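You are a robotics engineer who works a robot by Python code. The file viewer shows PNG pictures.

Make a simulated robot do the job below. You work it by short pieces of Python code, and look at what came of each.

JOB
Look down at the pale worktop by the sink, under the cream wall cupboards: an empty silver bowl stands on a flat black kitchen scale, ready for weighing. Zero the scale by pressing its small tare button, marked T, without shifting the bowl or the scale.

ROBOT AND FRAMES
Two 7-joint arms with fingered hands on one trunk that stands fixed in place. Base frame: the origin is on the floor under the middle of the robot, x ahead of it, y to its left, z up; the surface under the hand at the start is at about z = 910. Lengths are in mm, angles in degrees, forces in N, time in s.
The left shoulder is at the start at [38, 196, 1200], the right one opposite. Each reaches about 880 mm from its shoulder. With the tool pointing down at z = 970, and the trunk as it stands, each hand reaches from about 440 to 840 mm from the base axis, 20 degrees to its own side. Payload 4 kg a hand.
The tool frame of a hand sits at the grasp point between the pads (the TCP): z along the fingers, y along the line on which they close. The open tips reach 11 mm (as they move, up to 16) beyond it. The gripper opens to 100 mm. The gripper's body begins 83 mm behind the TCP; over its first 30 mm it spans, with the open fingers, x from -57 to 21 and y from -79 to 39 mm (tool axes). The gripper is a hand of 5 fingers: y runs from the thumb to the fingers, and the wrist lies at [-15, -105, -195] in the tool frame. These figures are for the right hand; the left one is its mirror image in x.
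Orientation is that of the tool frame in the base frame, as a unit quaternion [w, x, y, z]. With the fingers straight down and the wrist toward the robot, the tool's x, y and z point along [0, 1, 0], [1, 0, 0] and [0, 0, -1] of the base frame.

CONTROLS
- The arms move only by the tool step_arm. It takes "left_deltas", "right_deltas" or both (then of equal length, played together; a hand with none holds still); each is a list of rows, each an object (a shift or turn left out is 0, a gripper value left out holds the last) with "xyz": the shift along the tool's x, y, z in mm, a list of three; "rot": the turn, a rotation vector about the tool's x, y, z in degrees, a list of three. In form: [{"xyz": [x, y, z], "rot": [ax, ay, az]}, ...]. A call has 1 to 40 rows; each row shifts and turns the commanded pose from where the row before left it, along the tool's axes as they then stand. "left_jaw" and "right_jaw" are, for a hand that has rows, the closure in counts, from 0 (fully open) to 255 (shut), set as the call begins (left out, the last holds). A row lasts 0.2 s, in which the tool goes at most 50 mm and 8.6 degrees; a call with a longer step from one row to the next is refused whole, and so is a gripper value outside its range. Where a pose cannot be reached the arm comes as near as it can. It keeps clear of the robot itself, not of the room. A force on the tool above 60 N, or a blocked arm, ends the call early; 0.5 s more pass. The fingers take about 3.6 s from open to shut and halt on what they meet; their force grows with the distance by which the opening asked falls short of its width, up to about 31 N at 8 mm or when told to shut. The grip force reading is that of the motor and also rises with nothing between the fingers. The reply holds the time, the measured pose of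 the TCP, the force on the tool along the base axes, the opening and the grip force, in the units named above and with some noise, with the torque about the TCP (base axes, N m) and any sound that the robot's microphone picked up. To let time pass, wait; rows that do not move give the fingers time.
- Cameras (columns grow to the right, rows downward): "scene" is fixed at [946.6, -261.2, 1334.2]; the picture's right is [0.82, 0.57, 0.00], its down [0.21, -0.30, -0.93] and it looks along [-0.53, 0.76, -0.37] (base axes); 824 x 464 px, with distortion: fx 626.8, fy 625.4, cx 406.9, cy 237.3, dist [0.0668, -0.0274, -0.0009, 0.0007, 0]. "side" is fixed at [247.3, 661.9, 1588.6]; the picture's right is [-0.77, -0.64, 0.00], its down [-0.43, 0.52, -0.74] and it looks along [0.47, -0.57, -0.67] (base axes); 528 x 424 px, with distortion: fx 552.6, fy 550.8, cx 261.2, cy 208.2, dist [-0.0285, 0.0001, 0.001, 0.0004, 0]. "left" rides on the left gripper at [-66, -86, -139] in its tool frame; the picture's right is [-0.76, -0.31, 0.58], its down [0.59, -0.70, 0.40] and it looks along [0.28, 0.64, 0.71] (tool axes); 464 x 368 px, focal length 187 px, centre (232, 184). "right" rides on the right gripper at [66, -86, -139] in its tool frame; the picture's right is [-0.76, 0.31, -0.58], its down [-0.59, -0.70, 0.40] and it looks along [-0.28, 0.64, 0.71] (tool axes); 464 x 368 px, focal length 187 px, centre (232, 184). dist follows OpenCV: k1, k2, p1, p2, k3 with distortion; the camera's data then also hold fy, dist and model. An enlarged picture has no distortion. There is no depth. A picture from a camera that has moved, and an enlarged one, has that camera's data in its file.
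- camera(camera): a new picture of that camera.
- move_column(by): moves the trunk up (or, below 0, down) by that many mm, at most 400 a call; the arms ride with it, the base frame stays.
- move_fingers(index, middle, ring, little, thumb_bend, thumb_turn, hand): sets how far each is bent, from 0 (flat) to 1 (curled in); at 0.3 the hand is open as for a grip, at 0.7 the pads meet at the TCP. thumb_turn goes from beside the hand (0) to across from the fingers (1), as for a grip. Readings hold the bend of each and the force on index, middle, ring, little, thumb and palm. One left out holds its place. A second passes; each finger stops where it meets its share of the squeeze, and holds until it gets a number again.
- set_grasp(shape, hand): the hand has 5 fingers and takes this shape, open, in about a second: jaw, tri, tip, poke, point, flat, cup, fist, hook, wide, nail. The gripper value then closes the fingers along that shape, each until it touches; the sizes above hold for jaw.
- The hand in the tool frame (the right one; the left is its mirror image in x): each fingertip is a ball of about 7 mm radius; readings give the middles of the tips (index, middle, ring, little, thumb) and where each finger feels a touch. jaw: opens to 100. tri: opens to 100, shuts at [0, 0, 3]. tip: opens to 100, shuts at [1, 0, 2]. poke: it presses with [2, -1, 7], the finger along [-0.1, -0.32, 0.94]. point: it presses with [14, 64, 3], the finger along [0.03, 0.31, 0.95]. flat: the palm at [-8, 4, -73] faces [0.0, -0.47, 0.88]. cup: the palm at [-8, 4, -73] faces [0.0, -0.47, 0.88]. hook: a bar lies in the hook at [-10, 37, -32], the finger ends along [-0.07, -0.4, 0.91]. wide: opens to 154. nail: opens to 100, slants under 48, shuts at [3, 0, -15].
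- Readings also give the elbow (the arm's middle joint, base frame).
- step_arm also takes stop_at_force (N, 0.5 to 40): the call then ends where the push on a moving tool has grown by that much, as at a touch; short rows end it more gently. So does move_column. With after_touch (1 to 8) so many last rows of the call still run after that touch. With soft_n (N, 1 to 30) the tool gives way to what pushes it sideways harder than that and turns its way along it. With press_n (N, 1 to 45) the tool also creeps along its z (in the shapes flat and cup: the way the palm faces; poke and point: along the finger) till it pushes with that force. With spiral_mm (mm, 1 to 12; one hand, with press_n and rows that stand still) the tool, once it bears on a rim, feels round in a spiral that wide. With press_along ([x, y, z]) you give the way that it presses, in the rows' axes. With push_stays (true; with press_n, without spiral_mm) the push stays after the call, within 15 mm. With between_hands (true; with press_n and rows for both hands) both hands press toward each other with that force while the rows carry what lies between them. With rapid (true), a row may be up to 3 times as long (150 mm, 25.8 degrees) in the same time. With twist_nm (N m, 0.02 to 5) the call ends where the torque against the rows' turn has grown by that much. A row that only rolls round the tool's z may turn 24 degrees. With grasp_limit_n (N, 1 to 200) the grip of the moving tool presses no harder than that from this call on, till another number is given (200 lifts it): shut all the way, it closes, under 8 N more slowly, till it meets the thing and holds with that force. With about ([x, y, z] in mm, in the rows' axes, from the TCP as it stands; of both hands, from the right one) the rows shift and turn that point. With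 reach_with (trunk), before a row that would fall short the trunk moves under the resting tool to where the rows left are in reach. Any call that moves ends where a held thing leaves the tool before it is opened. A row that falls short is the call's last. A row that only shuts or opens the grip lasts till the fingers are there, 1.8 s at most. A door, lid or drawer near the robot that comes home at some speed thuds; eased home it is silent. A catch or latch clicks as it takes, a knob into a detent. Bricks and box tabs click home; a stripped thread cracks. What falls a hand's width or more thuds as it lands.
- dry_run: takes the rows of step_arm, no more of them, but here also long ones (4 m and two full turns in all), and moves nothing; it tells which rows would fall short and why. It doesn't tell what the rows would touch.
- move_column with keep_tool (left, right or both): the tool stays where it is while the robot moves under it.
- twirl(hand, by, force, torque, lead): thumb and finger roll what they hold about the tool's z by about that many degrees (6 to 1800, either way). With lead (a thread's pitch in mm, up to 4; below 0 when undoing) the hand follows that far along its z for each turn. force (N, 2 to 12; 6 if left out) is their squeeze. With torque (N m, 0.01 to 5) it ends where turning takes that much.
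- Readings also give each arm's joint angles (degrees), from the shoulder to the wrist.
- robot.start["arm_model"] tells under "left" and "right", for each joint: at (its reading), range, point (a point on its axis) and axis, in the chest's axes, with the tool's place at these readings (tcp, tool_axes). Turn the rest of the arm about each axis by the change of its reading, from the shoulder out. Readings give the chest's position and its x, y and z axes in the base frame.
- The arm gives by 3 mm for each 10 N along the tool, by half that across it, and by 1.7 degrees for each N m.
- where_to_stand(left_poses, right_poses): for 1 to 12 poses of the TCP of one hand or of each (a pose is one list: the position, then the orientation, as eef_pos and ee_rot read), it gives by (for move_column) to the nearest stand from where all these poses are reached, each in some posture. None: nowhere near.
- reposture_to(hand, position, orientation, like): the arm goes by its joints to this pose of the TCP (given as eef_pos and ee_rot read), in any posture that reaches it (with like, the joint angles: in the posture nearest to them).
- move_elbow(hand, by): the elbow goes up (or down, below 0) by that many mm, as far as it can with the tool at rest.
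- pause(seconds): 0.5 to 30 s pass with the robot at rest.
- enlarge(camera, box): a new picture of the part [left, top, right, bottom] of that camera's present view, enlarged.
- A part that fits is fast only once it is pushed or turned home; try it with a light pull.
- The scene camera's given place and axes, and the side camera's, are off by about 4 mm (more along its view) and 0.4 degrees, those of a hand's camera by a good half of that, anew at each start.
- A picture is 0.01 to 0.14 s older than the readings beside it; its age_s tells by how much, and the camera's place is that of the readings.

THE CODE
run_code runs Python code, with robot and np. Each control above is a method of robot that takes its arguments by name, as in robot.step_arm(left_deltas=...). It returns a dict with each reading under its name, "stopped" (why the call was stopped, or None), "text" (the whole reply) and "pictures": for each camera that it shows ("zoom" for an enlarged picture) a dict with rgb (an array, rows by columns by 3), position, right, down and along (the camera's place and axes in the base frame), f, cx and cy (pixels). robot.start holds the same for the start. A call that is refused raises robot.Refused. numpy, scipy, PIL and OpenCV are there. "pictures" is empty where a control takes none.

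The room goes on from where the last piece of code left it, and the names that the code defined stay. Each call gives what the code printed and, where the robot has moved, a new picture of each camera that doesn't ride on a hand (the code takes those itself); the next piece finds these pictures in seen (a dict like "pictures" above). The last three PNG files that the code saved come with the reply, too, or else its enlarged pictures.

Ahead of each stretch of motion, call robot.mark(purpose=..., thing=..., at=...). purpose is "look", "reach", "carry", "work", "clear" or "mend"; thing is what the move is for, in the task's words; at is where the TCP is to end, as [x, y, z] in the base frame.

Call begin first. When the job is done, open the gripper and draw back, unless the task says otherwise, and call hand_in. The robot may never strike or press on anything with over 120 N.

Request:
begin()

```text
The code runs in /workdir/runs/start0.
time_s: 0.0
left_eef_pos: [423.9, 458.0, 1073.7]
left_ee_rot: [0.0, 0.707, 0.708, 0.0]
left_ft_force: [0.2, 0.3, 0.0]
left_moment: [0.0, 0.01, 0.04]
left_grip_width: 99.7
left_grasp_force: 0.0
left_shape: jaw
left_bend: [0.3, 0.3, 0.3, 0.3, 0.3, 0.98]
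left_finger forces: [0.0, 0.0, 0.0, 0.1, 0.0, 0.1]
left_fingertips: [[-5.5, 55.0, 0.2], [11.0, 57.2, 3.4], [27.6, 57.6, -0.1], [42.8, 52.3, -21.0], [0.2, -58.1, 2.4]]
left_joint angles: [6.8, 65.2, 29.8, 116.3, 68.9, -93.6, 12.5]
left_elbow: [74.3, 513.3, 1069.6]
right_eef_pos: [626.0, 27.3, 1104.4]
right_ee_rot: [0.0, 0.707, 0.707, 0.0]
right_ft_force: [-0.3, 0.5, -0.4]
right_moment: [0.05, -0.01, 0.04]
right_grip_width: 99.9
right_grasp_force: 0.1
right_shape: jaw
right_bend: [0.3, 0.3, 0.3, 0.3, 0.3, 0.98]
right_finger forces: [0.0, 0.1, 0.0, 0.0, 0.0, 0.1]
right_fingertips: [[5.6, 54.8, 0.2], [-12.1, 57.0, 3.9], [-27.8, 56.8, 0.0], [-42.5, 52.7, -21.2], [-0.2, -57.9, 3.1]]
right_joint angles: [109.5, 16.5, -96.5, 82.9, -108.9, 75.7, -110.0]
right_elbow: [363.4, -263.3, 1289.2]
trunk travel left (down, up): [-398.0, 349.0]
chest position: [17.3, 0.4, 1201.6]
chest axes: [[0.9982, 0.0005, -0.0591], [-0.0005, 1.0, -0.0001], [0.0591, 0.0001, 0.9982]]
at 0 s; pictures: scene, side
```

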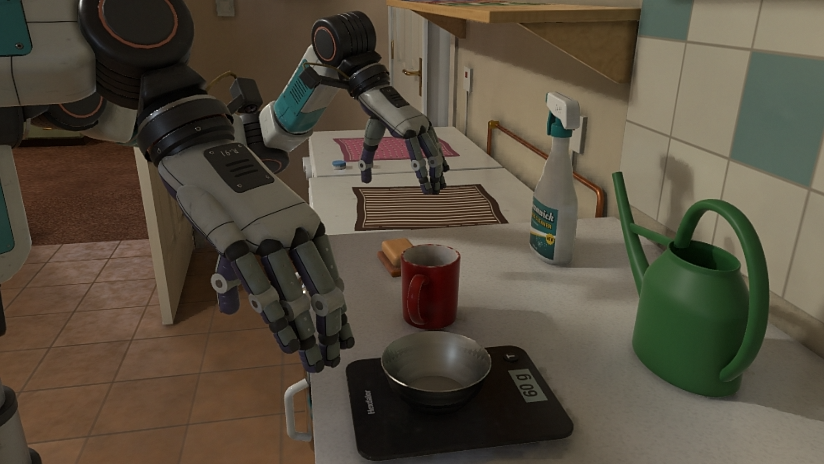

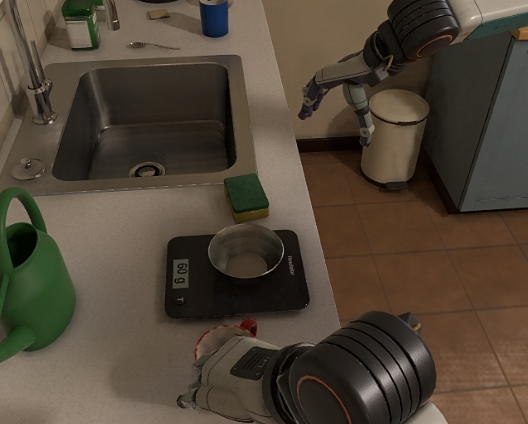

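```python
from PIL import Image
print(robot.start.keys())
def save(p,n): Image.fromarray(np.asarray(p['rgb']).astype(np.uint8)).save(n)
z1=robot.enlarge(camera='scene',box=[470,325,580,415]); save(z1['pictures']['zoom'],'z1.png')
z2=robot.enlarge(camera='side',box=[150,245,240,325]); save(z2['pictures']['zoom'],'z2.png')
for z in (z1,z2):
    p=z['pictures']['zoom']; print({k:v for k,v in p.items() if k!='rgb'},p['rgb'].shape)
for c,p in robot.start['pictures'].items(): print(c,{k:v for k,v in p.items() if k!='rgb'})
print(robot.start['arm_model'])
```

```text
dict_keys(['stopped', 'text', 'time_s', 'left_eef_pos', 'left_ee_rot', 'left_ft_force', 'left_moment', 'left_grip_width', 'left_grasp_force', 'left_shape', 'left_bend', 'left_finger forces', 'left_fingertips', 'left_joint angles', 'left_elbow', 'right_eef_pos', 'right_ee_rot', 'right_ft_force', 'right_moment', 'right_grip_width', 'right_grasp_force', 'right_shape', 'right_bend', 'right_finger forces', 'right_fingertips', 'right_joint angles', 'right_elbow', 'trunk travel left (down, up)', 'chest position', 'chest axes', 'pictures', 'arm_model'])
{'position': array([ 946.6, -261.2, 1334.2]), 'right': array([0.8227, 0.5685, 0.    ]), 'down': array([ 0.2104, -0.3044, -0.929 ]), 'along': array([-0.5282,  0.7643, -0.37  ]), 'f': 3210.2, 'cx': -189.2, 'cy': -447.8, 'age_s': 0.105} (460, 824, 3)
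{'position': array([ 247.3,  661.9, 1588.6]), 'right': array([-0.7692, -0.639 ,  0.    ]), 'down': array([-0.4283,  0.5156, -0.7421]), 'along': array([ 0.4742, -0.5708, -0.6703]), 'f': 2918.4, 'cx': 614.1, 'cy': -195.3, 'age_s': 0.111} (425, 528, 3)
scene {'position': array([ 946.6, -261.2, 1334.2]), 'right': array([0.8227, 0.5685, 0.    ]), 'down': array([ 0.2104, -0.3044, -0.929 ]), 'along': array([-0.5282,  0.7643, -0.37  ]), 'f': 626.8, 'cx': 406.9, 'cy': 237.3, 'fy': 625.4, 'dist': array([ 0.0668, -0.0274, -0.0009,  0.0007,  0.    ]), 'model': 'radial', 'age_s': 0.105}
right {'position': array([ 541.6,   93.5, 1242.3]), 'right': array([ 0.3075, -0.7565,  0.5773]), 'down': array([-0.7036, -0.5892, -0.3972]), 'along': array([ 0.6406, -0.284 , -0.7135]), 'f': 187.1, 'cx': 232.0, 'cy': 184.0, 'age_s': 0.032}
left {'position': array([ 338.3,  392.4, 1213.9]), 'right': array([-0.3063, -0.7575, -0.5766]), 'down': array([-0.7035,  0.5882, -0.3988]), 'along': array([ 0.6412,  0.2835, -0.7131]), 'f': 187.1, 'cx': 232.0, 'cy': 184.0, 'age_s': 0.042}
side {'position': array([ 247.3,  661.9, 1588.6]), 'right': array([-0.7692, -0.639 ,  0.    ]), 'down': array([-0.4283,  0.5156, -0.7421]), 'along': array([ 0.4742, -0.5708, -0.6703]), 'f': 552.6, 'cx': 261.2, 'cy': 208.2, 'fy': 550.8, 'dist': array([-0.0285,  0.0001,  0.001 ,  0.0004,  0.    ]), 'model': 'radial', 'age_s': 0.111}
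{'left': {'at': [6.83, 65.16, 29.82, 116.32, 68.86, -93.6, 12.46], 'range': [[-66.0, 170.0], [-23.0, 147.0], [-147.0, 147.0], [2.0, 144.0], [-164.0, 164.0], [-115.0, 115.0], [-172.0, 172.0]], 'point': [[19.7, 125.1, 0.1], [19.7, 196.1, 0.2], [24.9, 289.5, -42.8], [61.5, 513.9, -126.2], [144.9, 519.7, -61.3], [296.0, 473.3, 85.1], [331.7, 473.3, 43.2]], 'axis': [[0.0, -1.0, -0.0001], [0.9929, 0.0, 0.1191], [-0.05, -0.9075, 0.417], [0.5876, -0.3644, -0.7225], [-0.7017, 0.2152, -0.6792], [-0.164, -0.9765, -0.14], [-0.648, -0.0004, 0.7616]], 'slides': [False, False, False, False, False, False, False], 'tcp': [412.6, 458.4, -103.3], 'tool_axes': [[-0.0004, 1.0, 0.0001], [0.9982, 0.0004, 0.0591], [0.0591, 0.0001, -0.9982]]}, 'right': {'at': [109.47, 16.47, -96.5, 82.87, -108.89, 75.7, -110.05], 'range': [[-66.0, 170.0], [-23.0, 147.0], [-147.0, 147.0], [2.0, 144.0], [-164.0, 164.0], [-115.0, 115.0], [-172.0, 172.0]], 'point': [[19.7, -125.3, 0.1], [19.8, -196.3, 0.1], [112.8, -225.5, 33.0], [339.3, -264.6, 109.5], [407.3, -184.5, 121.9], [496.3, 11.6, 127.8], [531.9, 11.6, 85.9]], 'axis': [[0.0, -1.0, -0.0001], [0.3335, 0.0001, -0.9428], [0.9041, -0.2836, 0.3198], [-0.3011, 0.1085, 0.9474], [0.4132, 0.9102, 0.0271], [-0.7156, 0.343, -0.6085], [0.6478, -0.0001, -0.7618]], 'slides': [False, False, False, False, False, False, False], 'tcp': [612.8, 26.6, -60.7], 'tool_axes': [[0.0002, 1.0, 0.0001], [0.9983, -0.0002, 0.0588], [0.0588, 0.0001, -0.9983]]}}
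at 0 s; pictures: z1.png, z2.png
```

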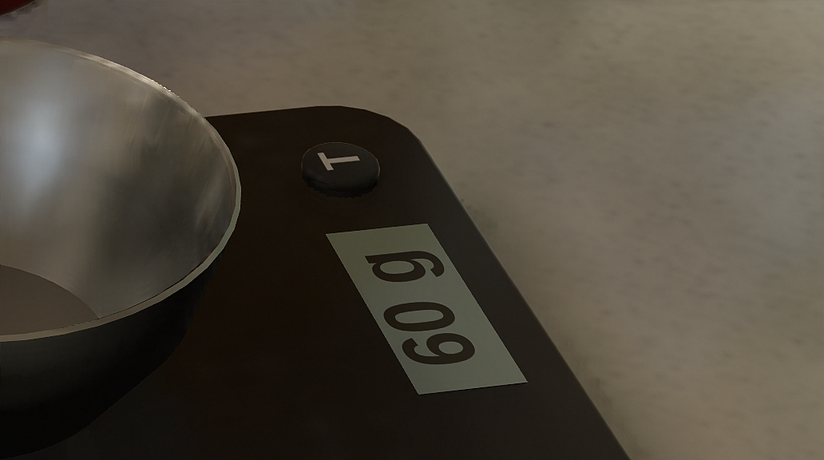

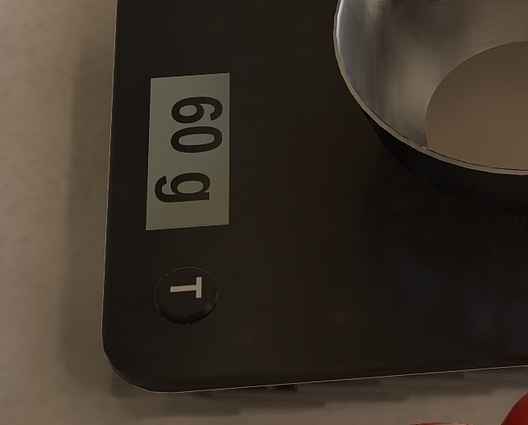

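```python
import cv2
def ray(p,u,v):
    if 'dist' in p:
        K=np.array([[p['f'],0,p['cx']],[0,p['fy'],p['cy']],[0,0,1]])
        x,y=cv2.undistortPoints(np.array([[[u,v]]],float),K,np.array(p['dist']))[0,0]
    else: x=(u-p['cx'])/p['f']; y=(v-p['cy'])/p['f']
    d=x*np.array(p['right'])+y*np.array(p['down'])+np.array(p['along'])
    return np.array(p['position'],float),d/np.linalg.norm(d)
def tri(*rs):
    A=sum(np.eye(3)-np.outer(d,d) for o,d in rs); b=sum((np.eye(3)-np.outer(d,d))@o for o,d in rs)
    X=np.linalg.solve(A,b); return X.round(1),[round(float(np.linalg.norm(np.cross(X-o,d))),1) for o,d in rs]
def onz(r,z): o,d=r; return (o+d*(z-o[2])/d[2]).round(1)
def proj(p,X):
    q=np.array(X)-p['position']; x=q@p['right']/(q@p['along']); y=q@p['down']/(q@p['along'])
    if 'dist' in p:
        r2=x*x+y*y;k=p['dist'];s=1+k[0]*r2+k[1]*r2*r2
        return p['f']*x*s+p['cx'],p['fy']*y*s+p['cy']
    return p['f']*x+p['cx'],p['f']*y+p['cy']
a=z1['pictures']['zoom'];b=z2['pictures']['zoom']
print('T',tri(ray(a,340.5,164.5),ray(b,186,293)))
for n,pa,pb in [('d1',(326,234),(229,224)),('d2',(428,223.5),(146.5,229.5)),('d3',(527.5,382),(151,78)),('d4',(419,394),(230,72.5))]:
    print(n,tri(ray(a,*pa),ray(b,*pb)))
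S=robot.start['pictures']['scene'];D=robot.start['pictures']['side']
print('bowl rim centre',tri(ray(S,436,361),ray(D,246,251)))
print('mug top', onz(ray(S,431,255),1005), onz(ray(S,430,318),910))
print('can',onz(ray(S,688,365),910),onz(ray(D,35,315),910))
print('spout',tri(ray(S,617,174),ray(D,0,357)))
print('can top',tri(ray(S,707,256),ray(D,14,243)))
print('spray',onz(ray(S,552,255),910))
for c in ('left','right'):
    Image.fromarray(robot.start['pictures'][c]['rgb']).resize((928,736),Image.LANCZOS).save(c+'.png')
```

```text
T (array([680.9, 336.1, 924.1]), [2.6, 2.6])
d1 (array([690.2, 309.7, 923.1]), [2.6, 2.6])
d2 (array([707.4, 326.5, 923.1]), [2.6, 2.6])
d3 (array([749.7, 283.9, 923.3]), [2.2, 2.2])
d4 (array([732.7, 267. , 923.4]), [2.4, 2.4])
bowl rim centre (array([645.4, 223.9, 965.2]), [2.8, 2.8])
mug top [ 539.   384.7 1005. ] [538.8 384.9 910. ]
can [853.5 465.3 910. ] [836.5 489.4 910. ]
spout (array([ 691.1,  594. , 1081.2]), [18.6, 18.6])
can top (array([ 849.1,  473.1, 1047.3]), [2.2, 2.2])
spray [590.6 688.2 910. ]
at 0 s; pictures: left.png, right.png
```

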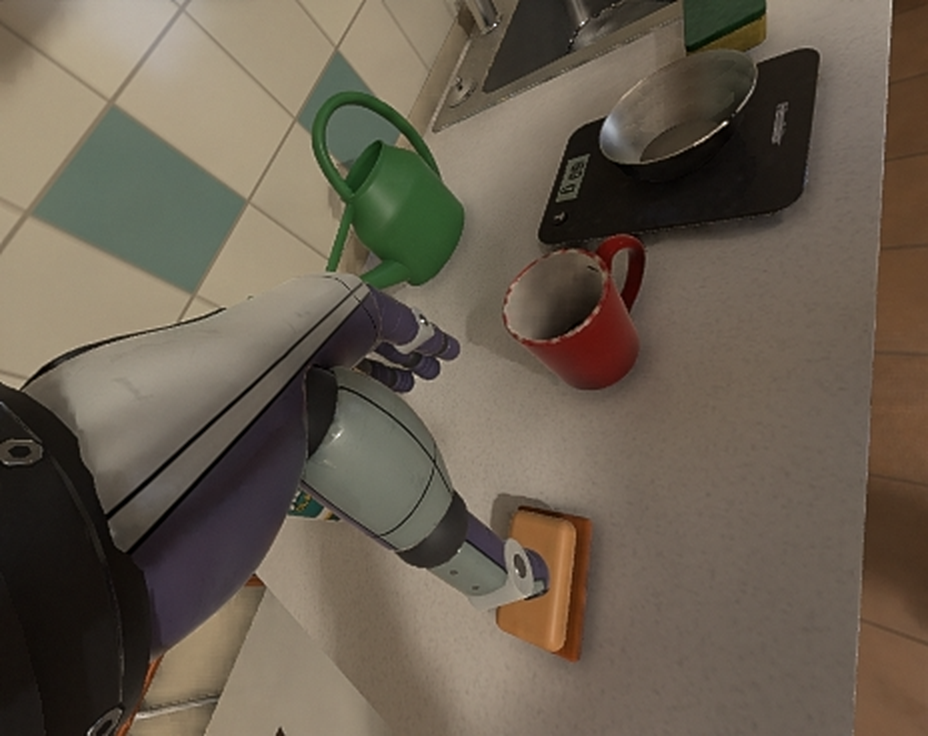

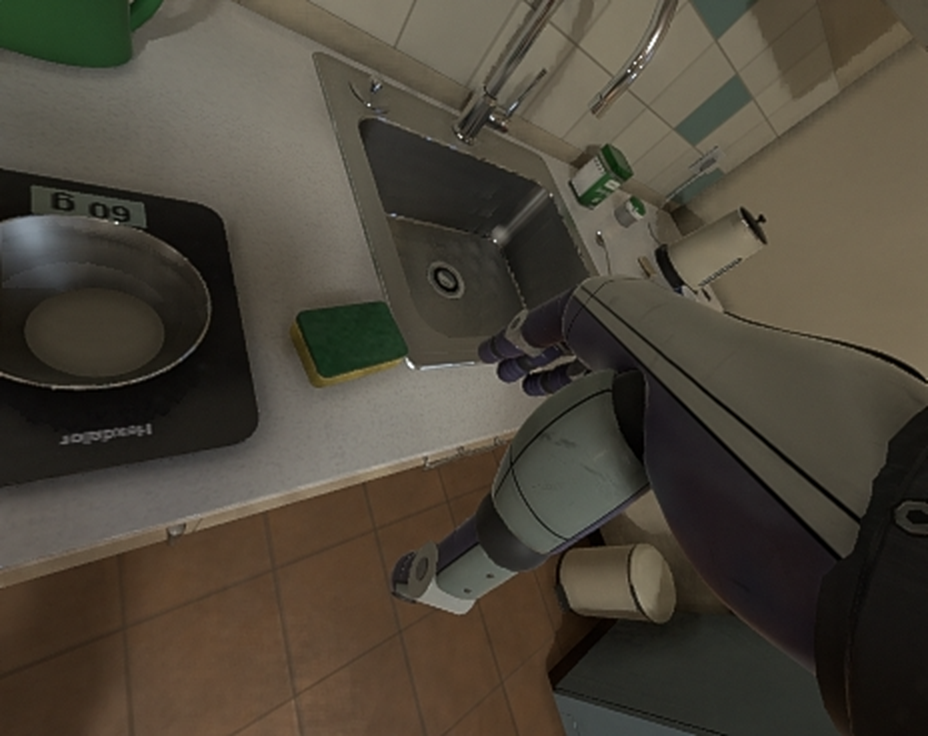

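```python
L=robot.start['pictures']['left']
print(proj(L,[680.9,336.1,924.1]))
z3=robot.enlarge(camera='left',box=[250,70,326,130]); c=z3['pictures']['zoom']; save(c,'z3.png')
print({k:v for k,v in c.items() if k!='rgb'},c['rgb'].shape, proj(c,[680.9,336.1,924.1]))
print(robot.where_to_stand(left_poses=[[682,338,930,0,.7071,.7071,0],[682,338,1040,0,.7071,.7071,0]])['text'])
```

```text
(np.float64(279.78485537884126), np.float64(111.70666725150413))
{'position': array([ 338.3,  392.4, 1213.9]), 'right': array([-0.3063, -0.7575, -0.5766]), 'down': array([-0.7035,  0.5882, -0.3988]), 'along': array([ 0.6412,  0.2835, -0.7131]), 'f': 1142.3, 'cx': -109.9, 'cy': 696.8, 'age_s': 0.042} (368, 464, 3) (np.float64(181.84046124666136), np.float64(255.4281453842499))
by: -100.0
at 0 s; pictures: scene, side, z3.png
```

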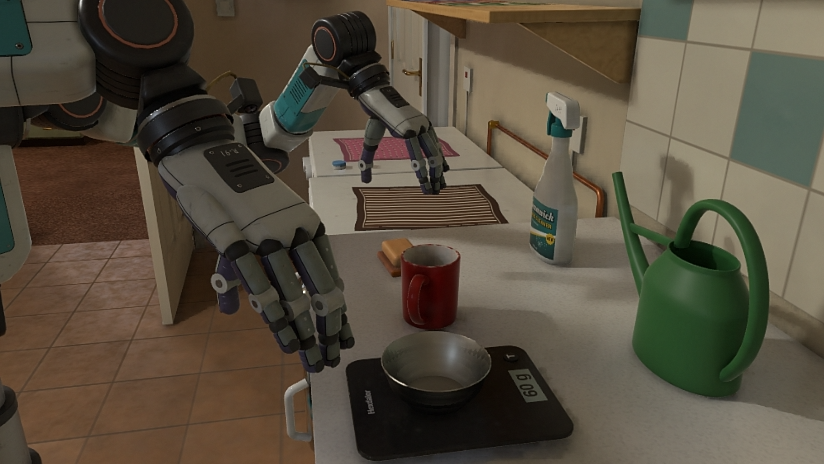

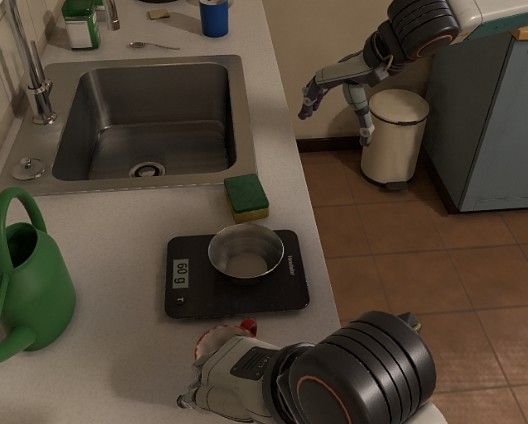

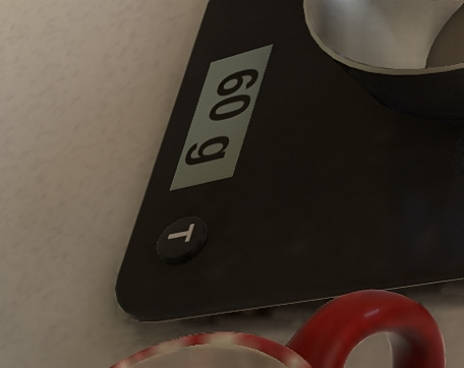

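```python
from scipy.spatial.transform import Rotation as Rot
ra,rb,rc=ray(a,340.5,164.5),ray(b,186,293),ray(c,180.5,236.5)
print(tri(ra,rb,rc),tri(ra,rc),tri(rb,rc))
for z in (924,928,932): print(z,onz(ra,z),onz(rb,z),onz(rc,z))
def Rq(q): return Rot.from_quat([q[1],q[2],q[3],q[0]])
def rows_from(p0,R0,poses):
    rows=[];p=np.array(p0,float);R=R0
    for pn,Rn in poses:
        rows.append({'xyz':R.inv().apply(np.array(pn)-p).tolist(),'rot':(R.inv()*Rn).as_rotvec(degrees=True).tolist()});p=np.array(pn,float);R=Rn
    return rows
p0=np.array(robot.start['left_eef_pos']);R0=Rq(robot.start['left_ee_rot'])
for yaw in (0,15):
  for tilt in (0,10,18):
    R1=Rot.from_euler('z',yaw,degrees=True)*Rot.from_euler('y',-tilt,degrees=True)*R0
    r=robot.dry_run(left_deltas=rows_from(p0,R0,[([640,355,1060],R1),([682,338,980],R1),([682,338,928],R1)]))
    print(yaw,tilt,R1.apply([0.1,-0.32,0.94]).round(2),r['text'])
```

```text
(array([682.2, 334.2, 926.2]), [2.0, 4.4, 3.3]) (array([685. , 332.7, 927.9]), [0.1, 0.1]) (array([674.6, 336.5, 933.5]), [3.2, 3.2])
924 [682.5 338.5 924. ] [678.4 335.  924. ] [689.5 331.8 924. ]
928 [685.1 332.7 928. ] [675.8 337.  928. ] [684.7 332.6 928. ]
932 [687.6 326.9 932. ] [673.2 338.9 932. ] [679.8 333.5 932. ]
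0 0 [-0.32  0.1  -0.94] every row is in reach
left fingertips at the last pose, as now bent (base frame): [[737.0, 332.0, 928.0], [739.0, 349.0, 924.0], [740.0, 366.0, 928.0], [735.0, 381.0, 949.0], [624.0, 338.0, 925.0]]
0 10 [-0.15  0.1  -0.98] every row is in reach
left fingertips at the last pose, as now bent (base frame): [[736.0, 332.0, 937.0], [739.0, 349.0, 934.0], [739.0, 366.0, 938.0], [730.0, 381.0, 957.0], [625.0, 338.0, 915.0]]
0 18 [-0.01  0.1  -0.99] every row is in reach
left fingertips at the last pose, as now bent (base frame): [[734.0, 332.0, 944.0], [737.0, 349.0, 941.0], [737.0, 366.0, 945.0], [726.0, 381.0, 964.0], [627.0, 338.0, 907.0]]
15 0 [-0.33  0.01 -0.94] every row is in reach
left fingertips at the last pose, as now bent (base frame): [[736.0, 347.0, 928.0], [734.0, 364.0, 924.0], [730.0, 380.0, 928.0], [722.0, 394.0, 949.0], [626.0, 323.0, 925.0]]
15 10 [-0.17  0.06 -0.98] every row is in reach
left fingertips at the last pose, as now bent (base frame): [[736.0, 346.0, 937.0], [734.0, 364.0, 934.0], [730.0, 380.0, 938.0], [717.0, 392.0, 957.0], [627.0, 324.0, 915.0]]
15 18 [-0.04  0.09 -0.99] every row is in reach
left fingertips at the last pose, as now bent (base frame): [[734.0, 346.0, 944.0], [732.0, 363.0, 941.0], [728.0, 380.0, 945.0], [713.0, 391.0, 964.0], [629.0, 324.0, 907.0]]
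at 0 s; pictures: scene, side
```

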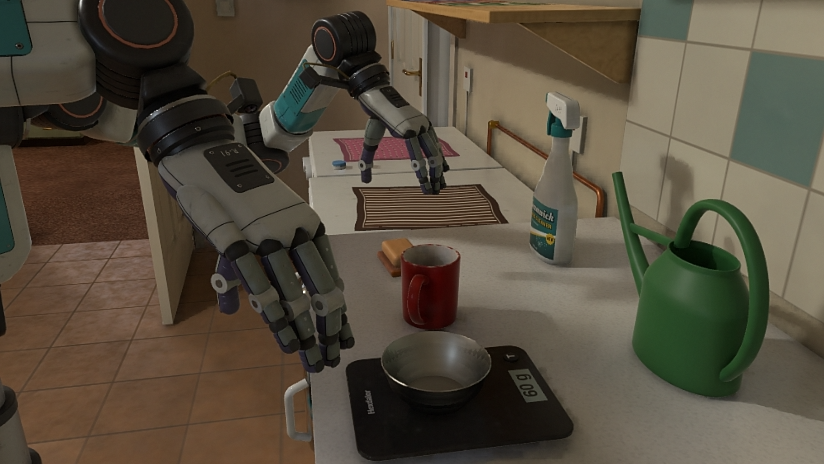

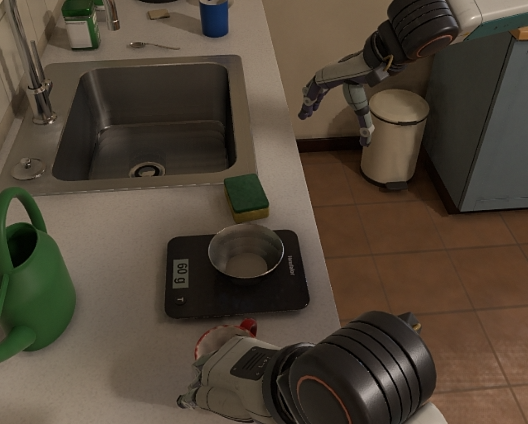

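```python
Rd=Rq([0,np.sqrt(.5),np.sqrt(.5),0])
hover=np.array([683.5,336,962.])
robot.mark(purpose='reach',thing='tare button marked T',at=hover.tolist())
r=robot.set_grasp(shape='poke',hand='left'); print(r['text'])
p0=np.array(r['left_eef_pos']);R0=Rq(r['left_ee_rot'])
P=[p0,np.array([590,380,1080.]),np.array([683.5,336,1095.]),hover]
t=np.linspace(0,1,400)[:,None]
B=(1-t)**3*P[0]+3*(1-t)**2*t*P[1]+3*(1-t)*t**2*P[2]+t**3*P[3]
s=np.r_[0,np.cumsum(np.linalg.norm(np.diff(B,axis=0),axis=1))]
n=15;u=np.arange(1,n+1)/n;u=(3*u**2-2*u**3)*s[-1]
pts=np.stack([np.interp(u,s,B[:,i]) for i in range(3)],1);print(pts.round())
rows=rows_from(p0,R0,[(p,Rd) for p in pts])
d=robot.dry_run(left_deltas=rows);print(d['text'])
if 'every row is in reach' in d['text']:
    r=robot.step_arm(left_deltas=rows);print(r['text'])
    z4=robot.enlarge(camera='scene',box=[450,290,590,390])['pictures']['zoom'];save(z4,'z4.png')
    l1=robot.camera(camera='left')['pictures']['left'];save(l1,'l1.png')
    uu,vv=proj(l1,[682,334,940]);print(uu,vv)
    z5=robot.enlarge(camera='left',box=[int(uu-45),int(vv-36),int(uu+45),int(vv+36)])['pictures']['zoom'];save(z5,'z5.png')
```

```text
time_s: 1.6
left_eef_pos: [423.8, 458.0, 1073.8]
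left_ee_rot: [0.0, 0.707, 0.708, 0.0]
left_ft_force: [-0.4, -0.2, -0.2]
left_moment: [-0.03, 0.0, 0.01]
left_grip_width: 0.0
left_grasp_force: 0.1
left_shape: poke
left_bend: [0.71, 0.89, 0.92, 0.91, 1.0, 0.94]
left_finger forces: [0.1, 0.0, 0.0, 0.0, 0.0, 0.0]
left_fingertips: [[-2.7, 6.5, 0.6], [9.7, -9.9, -30.2], [23.6, -15.7, -37.4], [37.1, -13.1, -41.0], [-11.6, 1.7, -36.2]]
left_joint angles: [6.8, 65.1, 29.9, 116.3, 68.9, -93.6, 12.5]
left_elbow: [74.3, 513.3, 1069.6]
right_eef_pos: [625.9, 27.3, 1104.4]
right_ee_rot: [0.0, 0.707, 0.707, 0.0]
right_ft_force: [0.0, -0.2, 0.6]
right_moment: [0.04, 0.03, 0.0]
right_grip_width: 99.9
right_grasp_force: 0.0
right_shape: jaw
right_bend: [0.3, 0.3, 0.3, 0.3, 0.3, 0.98]
right_finger forces: [0.0, 0.0, 0.0, 0.0, 0.1, 0.1]
right_fingertips: [[5.6, 54.8, 0.2], [-12.1, 57.0, 3.9], [-27.8, 56.8, 0.0], [-42.5, 52.7, -21.2], [-0.2, -57.9, 3.1]]
right_joint angles: [109.5, 16.5, -96.5, 82.9, -108.9, 75.7, -110.1]
right_elbow: [363.4, -263.3, 1289.2]
trunk travel left (down, up): [-398.0, 349.0]
chest position: [17.3, 0.4, 1201.6]
chest axes: [[0.9983, 0.0005, -0.0591], [-0.0005, 1.0, -0.0001], [0.0591, 0.0001, 0.9983]]
[[ 428.  456. 1074.]
 [ 440.  451. 1074.]
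 [ 457.  442. 1075.]
 [ 481.  431. 1076.]
 [ 508.  419. 1077.]
 [ 538.  405. 1078.]
 [ 569.  390. 1077.]
 [ 601.  375. 1073.]
 [ 632.  360. 1064.]
 [ 658.  348. 1047.]
 [ 673.  341. 1023.]
 [ 680.  337.  999.]
 [ 683.  336.  979.]
 [ 683.  336.  967.]
 [ 684.  336.  962.]]
every row is in reach
left fingertips at the last pose, as now bent (base frame): [[690.0, 333.0, 960.0], [673.0, 345.0, 991.0], [667.0, 360.0, 998.0], [669.0, 373.0, 1002.0], [685.0, 325.0, 998.0]]
time_s: 5.1
left_eef_pos: [685.0, 336.3, 959.5]
left_ee_rot: [0.0, 0.707, 0.707, 0.0]
left_ft_force: [0.4, -0.3, -0.2]
left_moment: [0.02, -0.01, 0.01]
left_grip_width: 0.0
left_grasp_force: 0.0
left_shape: poke
left_bend: [0.72, 0.91, 0.94, 0.95, 1.0, 1.0]
left_finger forces: [0.0, 0.0, 0.1, 0.1, 0.1, 0.0]
left_fingertips: [[-2.9, 2.9, -0.4], [9.1, -12.1, -33.0], [23.8, -17.3, -40.9], [35.0, -16.0, -48.1], [-5.4, -3.1, -40.0]]
left_joint angles: [57.4, 38.2, -30.3, 73.8, 42.8, -75.4, 12.5]
left_elbow: [278.3, 396.1, 1057.5]
right_eef_pos: [627.2, 26.2, 1103.5]
right_ee_rot: [0.0, 0.707, 0.707, 0.0]
right_ft_force: [-0.4, 0.2, -0.8]
right_moment: [0.0, 0.01, -0.02]
right_grip_width: 99.9
right_grasp_force: 0.0
right_shape: jaw
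right_bend: [0.3, 0.3, 0.3, 0.3, 0.3, 0.98]
right_finger forces: [0.1, 0.1, 0.0, 0.0, 0.0, 0.0]
right_fingertips: [[5.6, 54.8, 0.2], [-12.1, 57.0, 3.9], [-27.8, 56.8, 0.0], [-42.5, 52.7, -21.2], [-0.2, -57.9, 3.1]]
right_joint angles: [109.4, 16.5, -96.5, 82.9, -108.9, 75.7, -110.1]
right_elbow: [364.9, -264.4, 1291.0]
left joints allow a turn about the tool's z of: [60.0, -100.0]
trunk travel left (down, up): [-398.0, 349.0]
chest position: [17.8, 0.3, 1201.6]
chest axes: [[0.9982, -0.0007, -0.0592], [0.0007, 1.0, 0.0], [0.0592, 0.0, 0.9982]]
251.46981119047396 227.88048383083648
at 5 s; pictures: scene, side, z4.png, l1.png, z5.png
```

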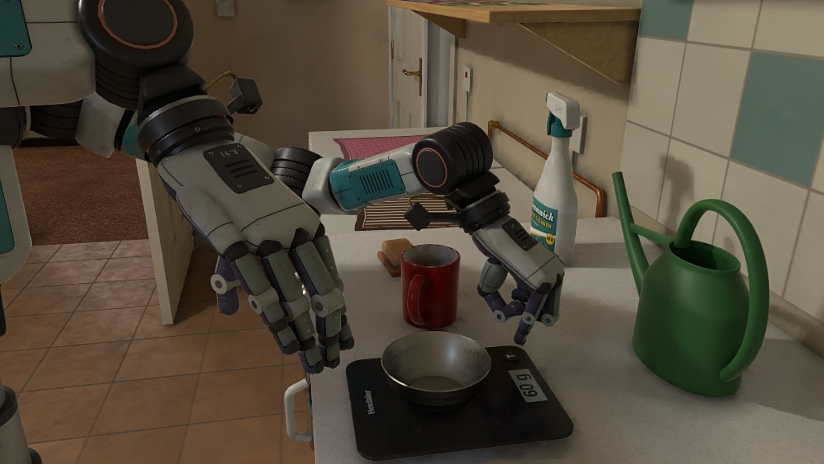

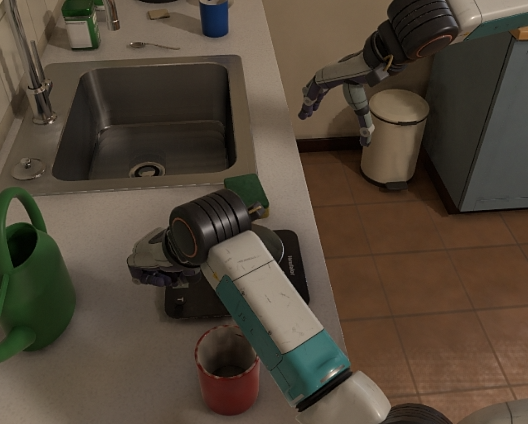

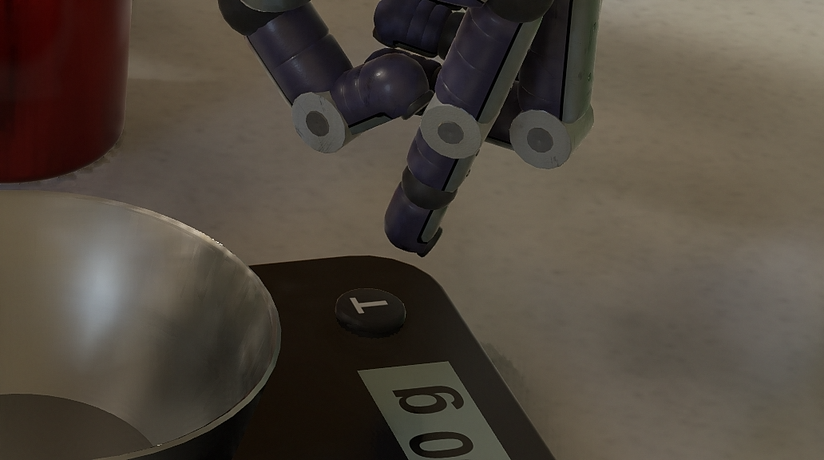

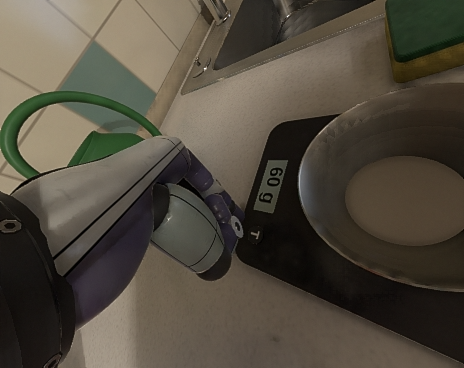

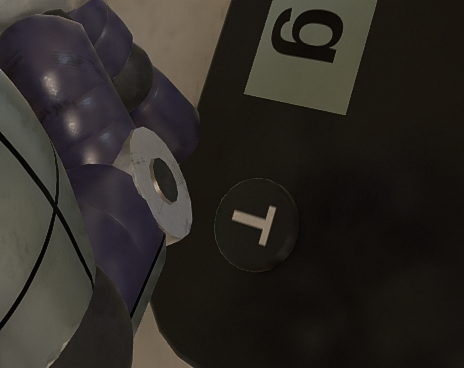

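```python
cam=robot.camera(camera='scene'); print([k for k in cam.keys()])
pe=np.array(r['left_eef_pos']);Re=Rq(r['left_ee_rot'])
tip=pe+Re.apply(r['left_fingertips'][0]);print('tip',tip)
print('scene',proj(z4,tip),'left',proj(z5,tip), z5['position'])
rd=ray(z5,255,224.5); ra2=ray(z4,370.5,307)
print(tri(ra2,rd),tri(rc,rd),tri(rb,rd),tri(ra2,rb,rc,rd))
for z in (924,926,928,930,932): print(z,onz(ra2,z),onz(rb,z),onz(rc,z),onz(rd,z))
z6=robot.enlarge(camera='side',box=[125,245,215,325])['pictures']['zoom'];
print('side',proj(z6,tip))
from PIL import ImageDraw
for n,p in (('m4',z4),('m5',z5),('m6',z6)):
    im=Image.fromarray(np.clip((p['rgb']/255.)**0.7*255,0,255).astype(np.uint8));dr=ImageDraw.Draw(im)
    u,v=proj(p,tip);rad=7*p['f']/((tip-p['position'])@p['along'])
    dr.ellipse([u-rad,v-rad,u+rad,v+rad],outline='yellow')
    u2,v2=proj(p,[tip[0],tip[1],928]);dr.line([u,v,u2,v2],fill='cyan');im.save(n+'.png')
```

```text
['stopped', 'text', 'taken', 'pictures']
tip [687.9 333.4 959.9]
scene (np.float64(389.6149826343353), np.float64(202.01153200585037)) left (np.float64(170.142670784671), np.float64(133.76912012242684)) [ 600.   270.7 1100.2]
(array([681.6, 339.9, 923.1]), [0.3, 0.3]) (array([675.2, 334.4, 936. ]), [0.2, 0.2]) (array([677.3, 337.1, 928.4]), [1.5, 1.5]) (array([680.8, 335.7, 927. ]), [2.9, 3.6, 4.2, 2.7])
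924 [682.2 339.1 924. ] [678.4 335.  924. ] [689.5 331.8 924. ] [680.9 339.3 924. ]
926 [683.5 336.1 926. ] [677.1 336.  926. ] [687.1 332.2 926. ] [680.  338.6 926. ]
928 [684.8 333.2 928. ] [675.8 337.  928. ] [684.7 332.6 928. ] [679.1 337.8 928. ]
930 [686.1 330.3 930. ] [674.5 337.9 930. ] [682.2 333.1 930. ] [678.2 337.  930. ]
932 [687.4 327.4 932. ] [673.2 338.9 932. ] [679.8 333.5 932. ] [677.2 336.2 932. ]
side (np.float64(286.2904428523422), np.float64(191.77521646944234))
at 5 s; pictures: m4.png, m5.png, m6.png
```

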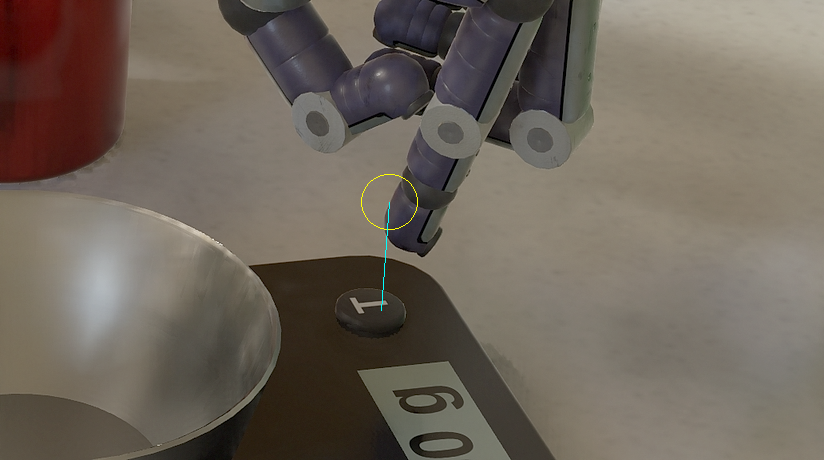

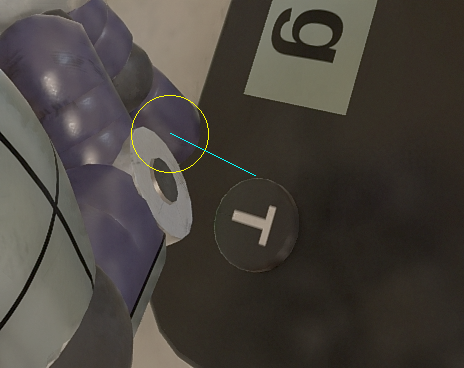

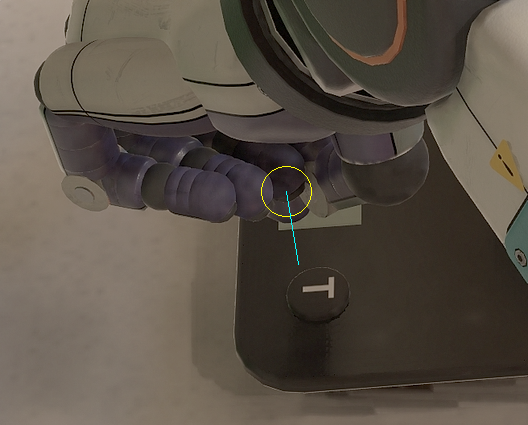

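```python
r1=ray(z4,370.5-21,307-25); r2=ray(z5,255+4,224.5+2); r3=ray(z6,318-2,293-7)
print(tri(r1,r2,r3),tri(r1,r2),tri(r2,r3),tri(r1,r3))
for z in (926,928,930,932,934): print(z,onz(r1,z),onz(r2,z),onz(r3,z))
```

```text
(array([676.9, 336.6, 930.5]), [0.3, 0.5, 0.4]) (array([677. , 336.1, 931.1]), [0.2, 0.2]) (array([677.3, 336.5, 929.6]), [0.2, 0.2]) (array([676.6, 337. , 930.6]), [0.1, 0.1])
926 [673.6 343.9 926. ] [679.2 337.9 926. ] [679.5 334.7 926. ]
928 [675. 341. 928.] [678.3 337.2 928. ] [678.2 335.6 928. ]
930 [676.3 338.  930. ] [677.4 336.4 930. ] [676.9 336.6 930. ]
932 [677.7 335.  932. ] [676.4 335.6 932. ] [675.6 337.6 932. ]
934 [679.  332.1 934. ] [675.5 334.8 934. ] [674.3 338.6 934. ]
at 5 s; pictures: none, as the robot has not moved
```

```python
btn=np.array([677,336.6,930.5])
dlt=btn+[0,0,7+6]-tip; print(dlt)
robot.mark(purpose='reach',thing='tare button marked T',at=(pe+dlt).tolist())
pts=[pe+dlt*np.array([f,f,g]) for f,g in ((.3,.2),(.7,.5),(.95,.8),(1,1))]
r=robot.step_arm(left_deltas=rows_from(pe,Rd,[(p,Rd) for p in pts]),stop_at_force=3)
def brief(r): print({k:r[k] for k in ('stopped','time_s','left_eef_pos','left_ee_rot','left_ft_force','left_finger forces')},r['left_fingertips'][0])
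brief(r)
pe=np.array(r['left_eef_pos']);Re=Rq(r['left_ee_rot']);tip=pe+Re.apply(r['left_fingertips'][0]);print('tip',tip)
save(robot.enlarge(camera='scene',box=[450,305,590,405])['pictures']['zoom'],'z4.png')
save(robot.enlarge(camera='side',box=[135,250,225,330])['pictures']['zoom'],'z6.png')
save(robot.enlarge(camera='left',box=[200,185,290,257])['pictures']['zoom'],'z5.png')
```

```text
[-10.9   3.2 -16.4]
{'stopped': None, 'time_s': 7.4, 'left_eef_pos': [670.6, 341.9, 944.9], 'left_ee_rot': [0.0, 0.707, 0.707, 0.0], 'left_ft_force': [0.0, 0.4, -0.6], 'left_finger forces': [0.0, 0.0, 0.0, 0.1, 0.1, 0.0]} [-2.9, 2.9, -0.4]
tip [673.5 339.  945.3]
at 7 s; pictures: scene, side, z4.png, z6.png, z5.png
```

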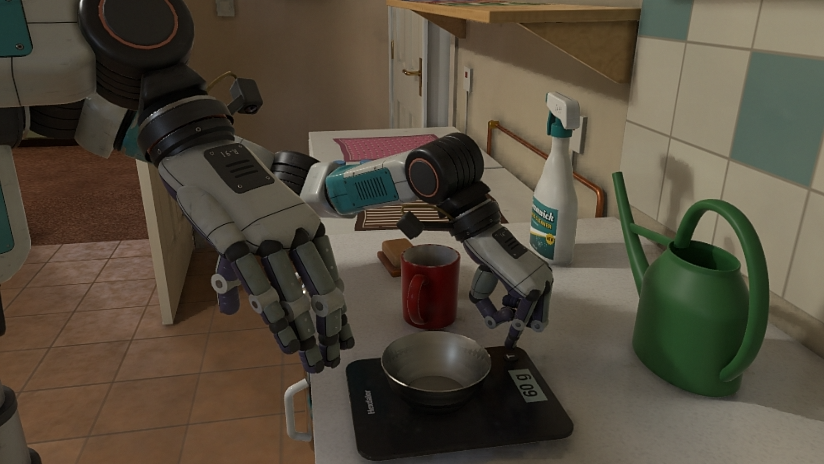

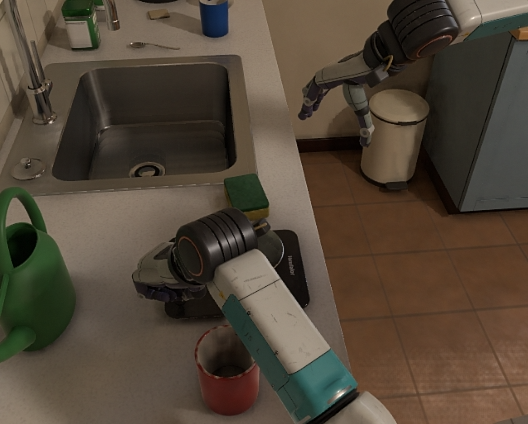

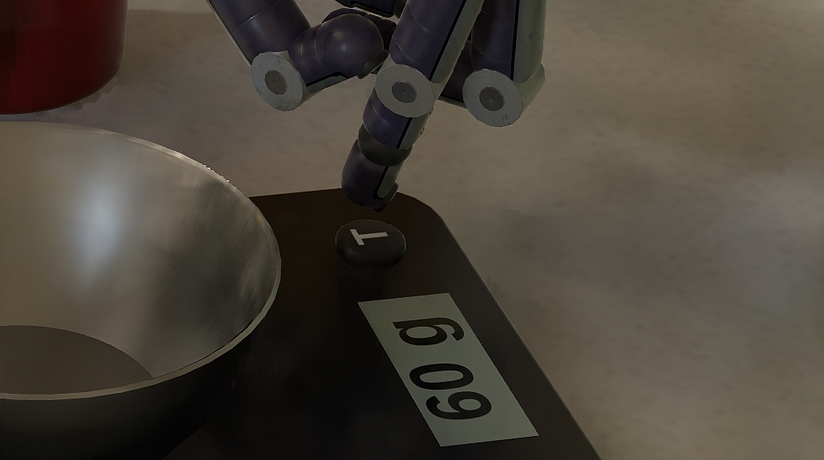

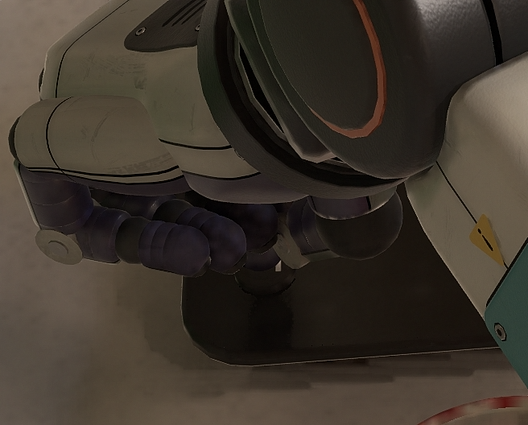

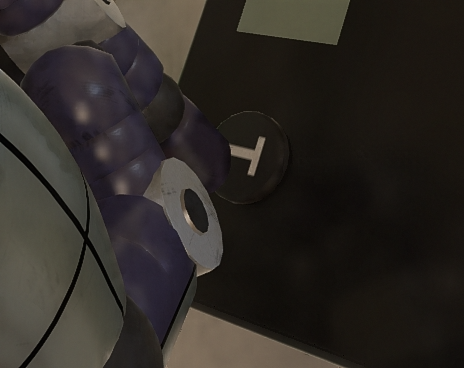

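```python
robot.mark(purpose='work',thing='tare button marked T',at=[674,339.5,935])
rows=[{'xyz':[-0.6,1.1,2.2]}]*2+[{'xyz':[0,0,1.0]}]*12+[{'xyz':[0,0,-4]},{'xyz':[0,0,-8]},{'xyz':[0,0,-8]}]
r=robot.step_arm(left_deltas=rows,stop_at_force=4.5,after_touch=3)
print(r['text'])
save(robot.enlarge(camera='scene',box=[450,305,590,405])['pictures']['zoom'],'z4.png')
```

```text
time_s: 11.7
left_eef_pos: [673.3, 339.7, 956.1]
left_ee_rot: [0.0, 0.707, 0.707, 0.0]
left_ft_force: [0.8, -0.5, 0.7]
left_moment: [0.02, -0.03, 0.0]
left_grip_width: 0.0
left_grasp_force: 0.1
left_shape: poke
left_bend: [0.72, 0.91, 0.94, 0.95, 1.0, 1.0]
left_finger forces: [0.0, 0.0, 0.1, 0.0, 0.0, 0.0]
left_fingertips: [[-2.9, 2.9, -0.4], [9.1, -12.1, -33.0], [23.8, -17.3, -40.9], [35.0, -16.0, -48.1], [-5.4, -3.1, -40.0]]
left_joint angles: [55.4, 39.4, -29.4, 76.5, 43.1, -75.7, 13.2]
left_elbow: [269.9, 402.4, 1053.4]
right_eef_pos: [626.3, 26.7, 1103.4]
right_ee_rot: [-0.001, 0.707, 0.707, -0.001]
right_ft_force: [-0.6, 0.2, -0.5]
right_moment: [-0.03, -0.04, 0.03]
right_grip_width: 99.9
right_grasp_force: 0.1
right_shape: jaw
right_bend: [0.3, 0.3, 0.3, 0.3, 0.3, 0.98]
right_finger forces: [0.0, 0.0, 0.0, 0.0, 0.0, 0.0]
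right_fingertips: [[5.6, 54.8, 0.2], [-12.1, 57.0, 3.9], [-27.8, 56.8, 0.0], [-42.5, 52.7, -21.2], [-0.2, -57.9, 3.1]]
right_joint angles: [109.4, 16.5, -96.5, 83.0, -109.0, 75.7, -110.0]
right_elbow: [363.1, -264.8, 1290.9]
left joints allow a turn about the tool's z of: [60.0, -110.0]
a touch in row 11; it went on from row 15
trunk travel left (down, up): [-398.0, 349.0]
chest position: [18.1, 0.5, 1202.5]
chest axes: [[0.9982, -0.0001, -0.0593], [0.0001, 1.0, 0.0], [0.0593, 0.0, 0.9982]]
heard: click
at 12 s; pictures: scene, side, z4.png
```

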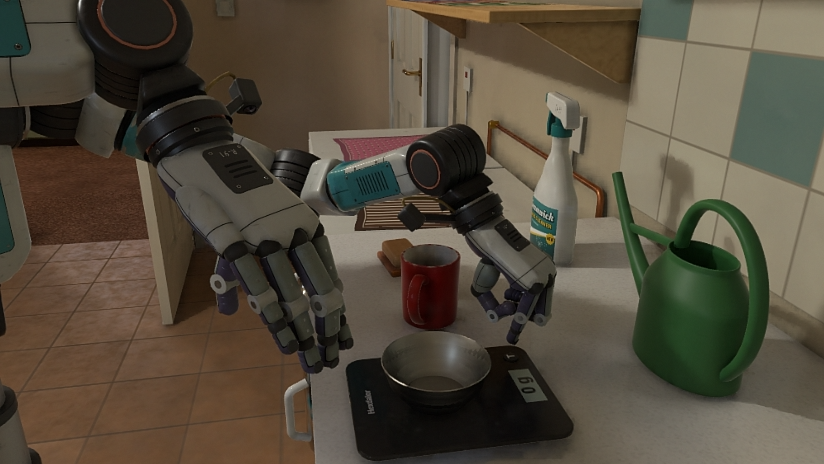

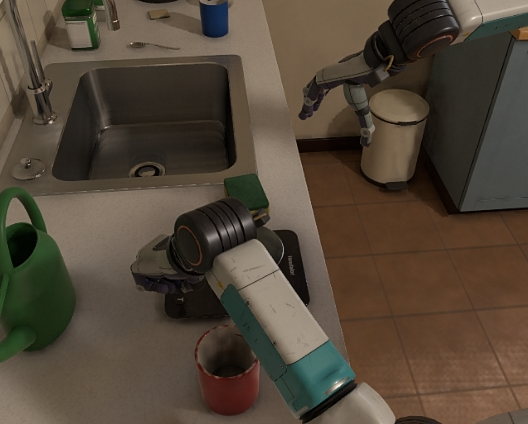

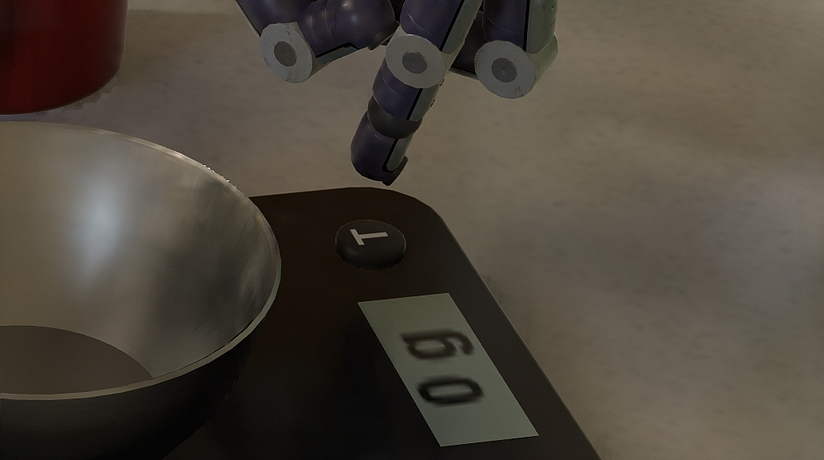

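```python
pe=np.array(r['left_eef_pos']);end=np.array([520,410,1090.])
P=[pe,pe+[0,0,135],np.array([610,370,1090.]),end]
B=(1-t)**3*P[0]+3*(1-t)**2*t*P[1]+3*(1-t)*t**2*P[2]+t**3*P[3]
s=np.r_[0,np.cumsum(np.linalg.norm(np.diff(B,axis=0),axis=1))]
n=11;u=np.arange(1,n+1)/n;u=(3*u**2-2*u**3)*s[-1]
pts=np.stack([np.interp(u,s,B[:,i]) for i in range(3)],1);print(pts.round())
rows=rows_from(pe,Rd,[(p,Rd) for p in pts])
d=robot.dry_run(left_deltas=rows);print(d['text'])
if 'every row is in reach' in d['text']:
    robot.mark(purpose='clear',thing='kitchen scale',at=end.tolist())
    r=robot.step_arm(left_deltas=rows);brief(r);print([l for l in r['text'].split('\n') if 'heard' in l])
    r=robot.set_grasp(shape='jaw',hand='left');brief(r);print(r['left_grip_width'])
    save(robot.enlarge(camera='scene',box=[470,325,580,415])['pictures']['zoom'],'e1.png')
    save(robot.enlarge(camera='side',box=[150,245,240,325])['pictures']['zoom'],'e2.png')
```

```text
[[ 673.  340.  962.]
 [ 673.  340.  978.]
 [ 670.  341. 1003.]
 [ 663.  345. 1032.]
 [ 646.  352. 1060.]
 [ 620.  365. 1079.]
 [ 590.  378. 1087.]
 [ 563.  391. 1089.]
 [ 540.  401. 1090.]
 [ 525.  408. 1090.]
 [ 520.  410. 1090.]]
every row is in reach
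left fingertips at the last pose, as now bent (base frame): [[523.0, 406.0, 1090.0], [509.0, 418.0, 1123.0], [504.0, 433.0, 1131.0], [505.0, 444.0, 1138.0], [518.0, 403.0, 1129.0]]
{'stopped': None, 'time_s': 14.2, 'left_eef_pos': [521.5, 408.9, 1090.6], 'left_ee_rot': [0.001, 0.707, 0.708, 0.001], 'left_ft_force': [-0.5, 0.0, -0.2], 'left_finger forces': [0.0, 0.0, 0.0, 0.1, 0.0, 0.0]} [-2.9, 2.9, -0.4]
[]
{'stopped': None, 'time_s': 15.1, 'left_eef_pos': [521.6, 408.8, 1090.3], 'left_ee_rot': [0.0, 0.707, 0.707, 0.0], 'left_ft_force': [1.2, 0.3, 0.0], 'left_finger forces': [0.0, 0.1, 0.0, 0.0, 0.1, 0.0]} [-6.8, 54.7, 0.1]
97.4
at 15 s; pictures: scene, side, e1.png, e2.png
```

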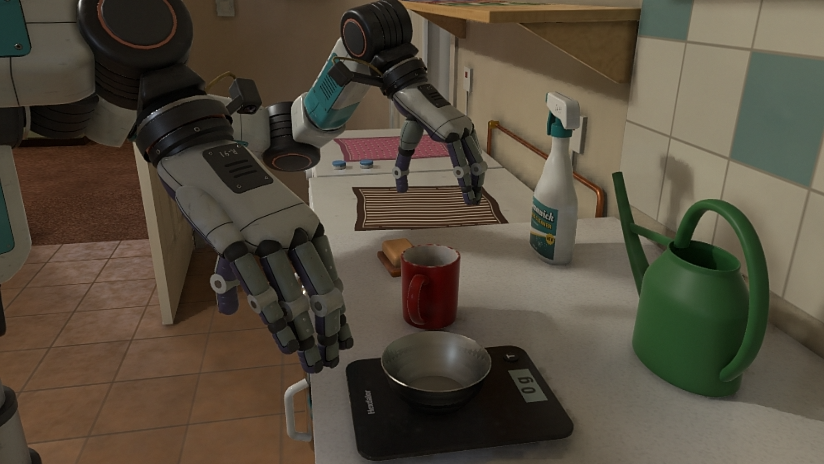

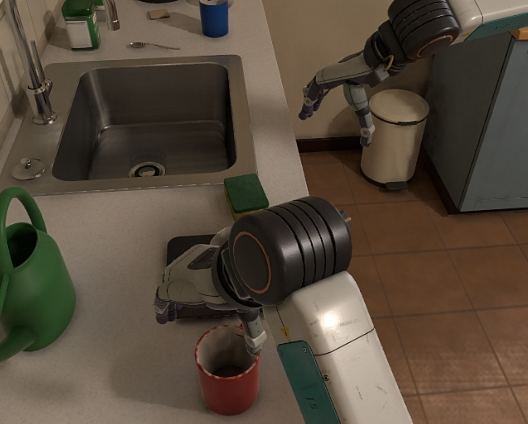

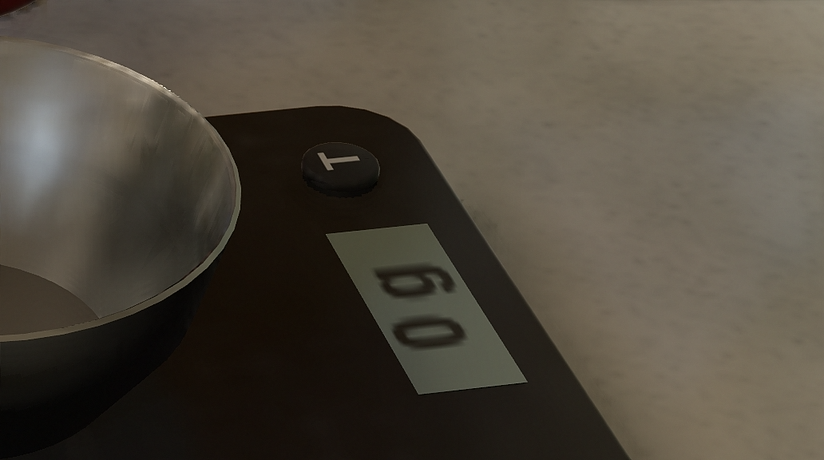

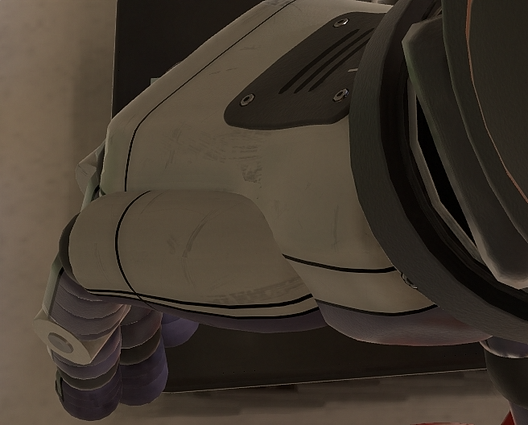

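Request:
hand_in()

```text
Handed in.
```

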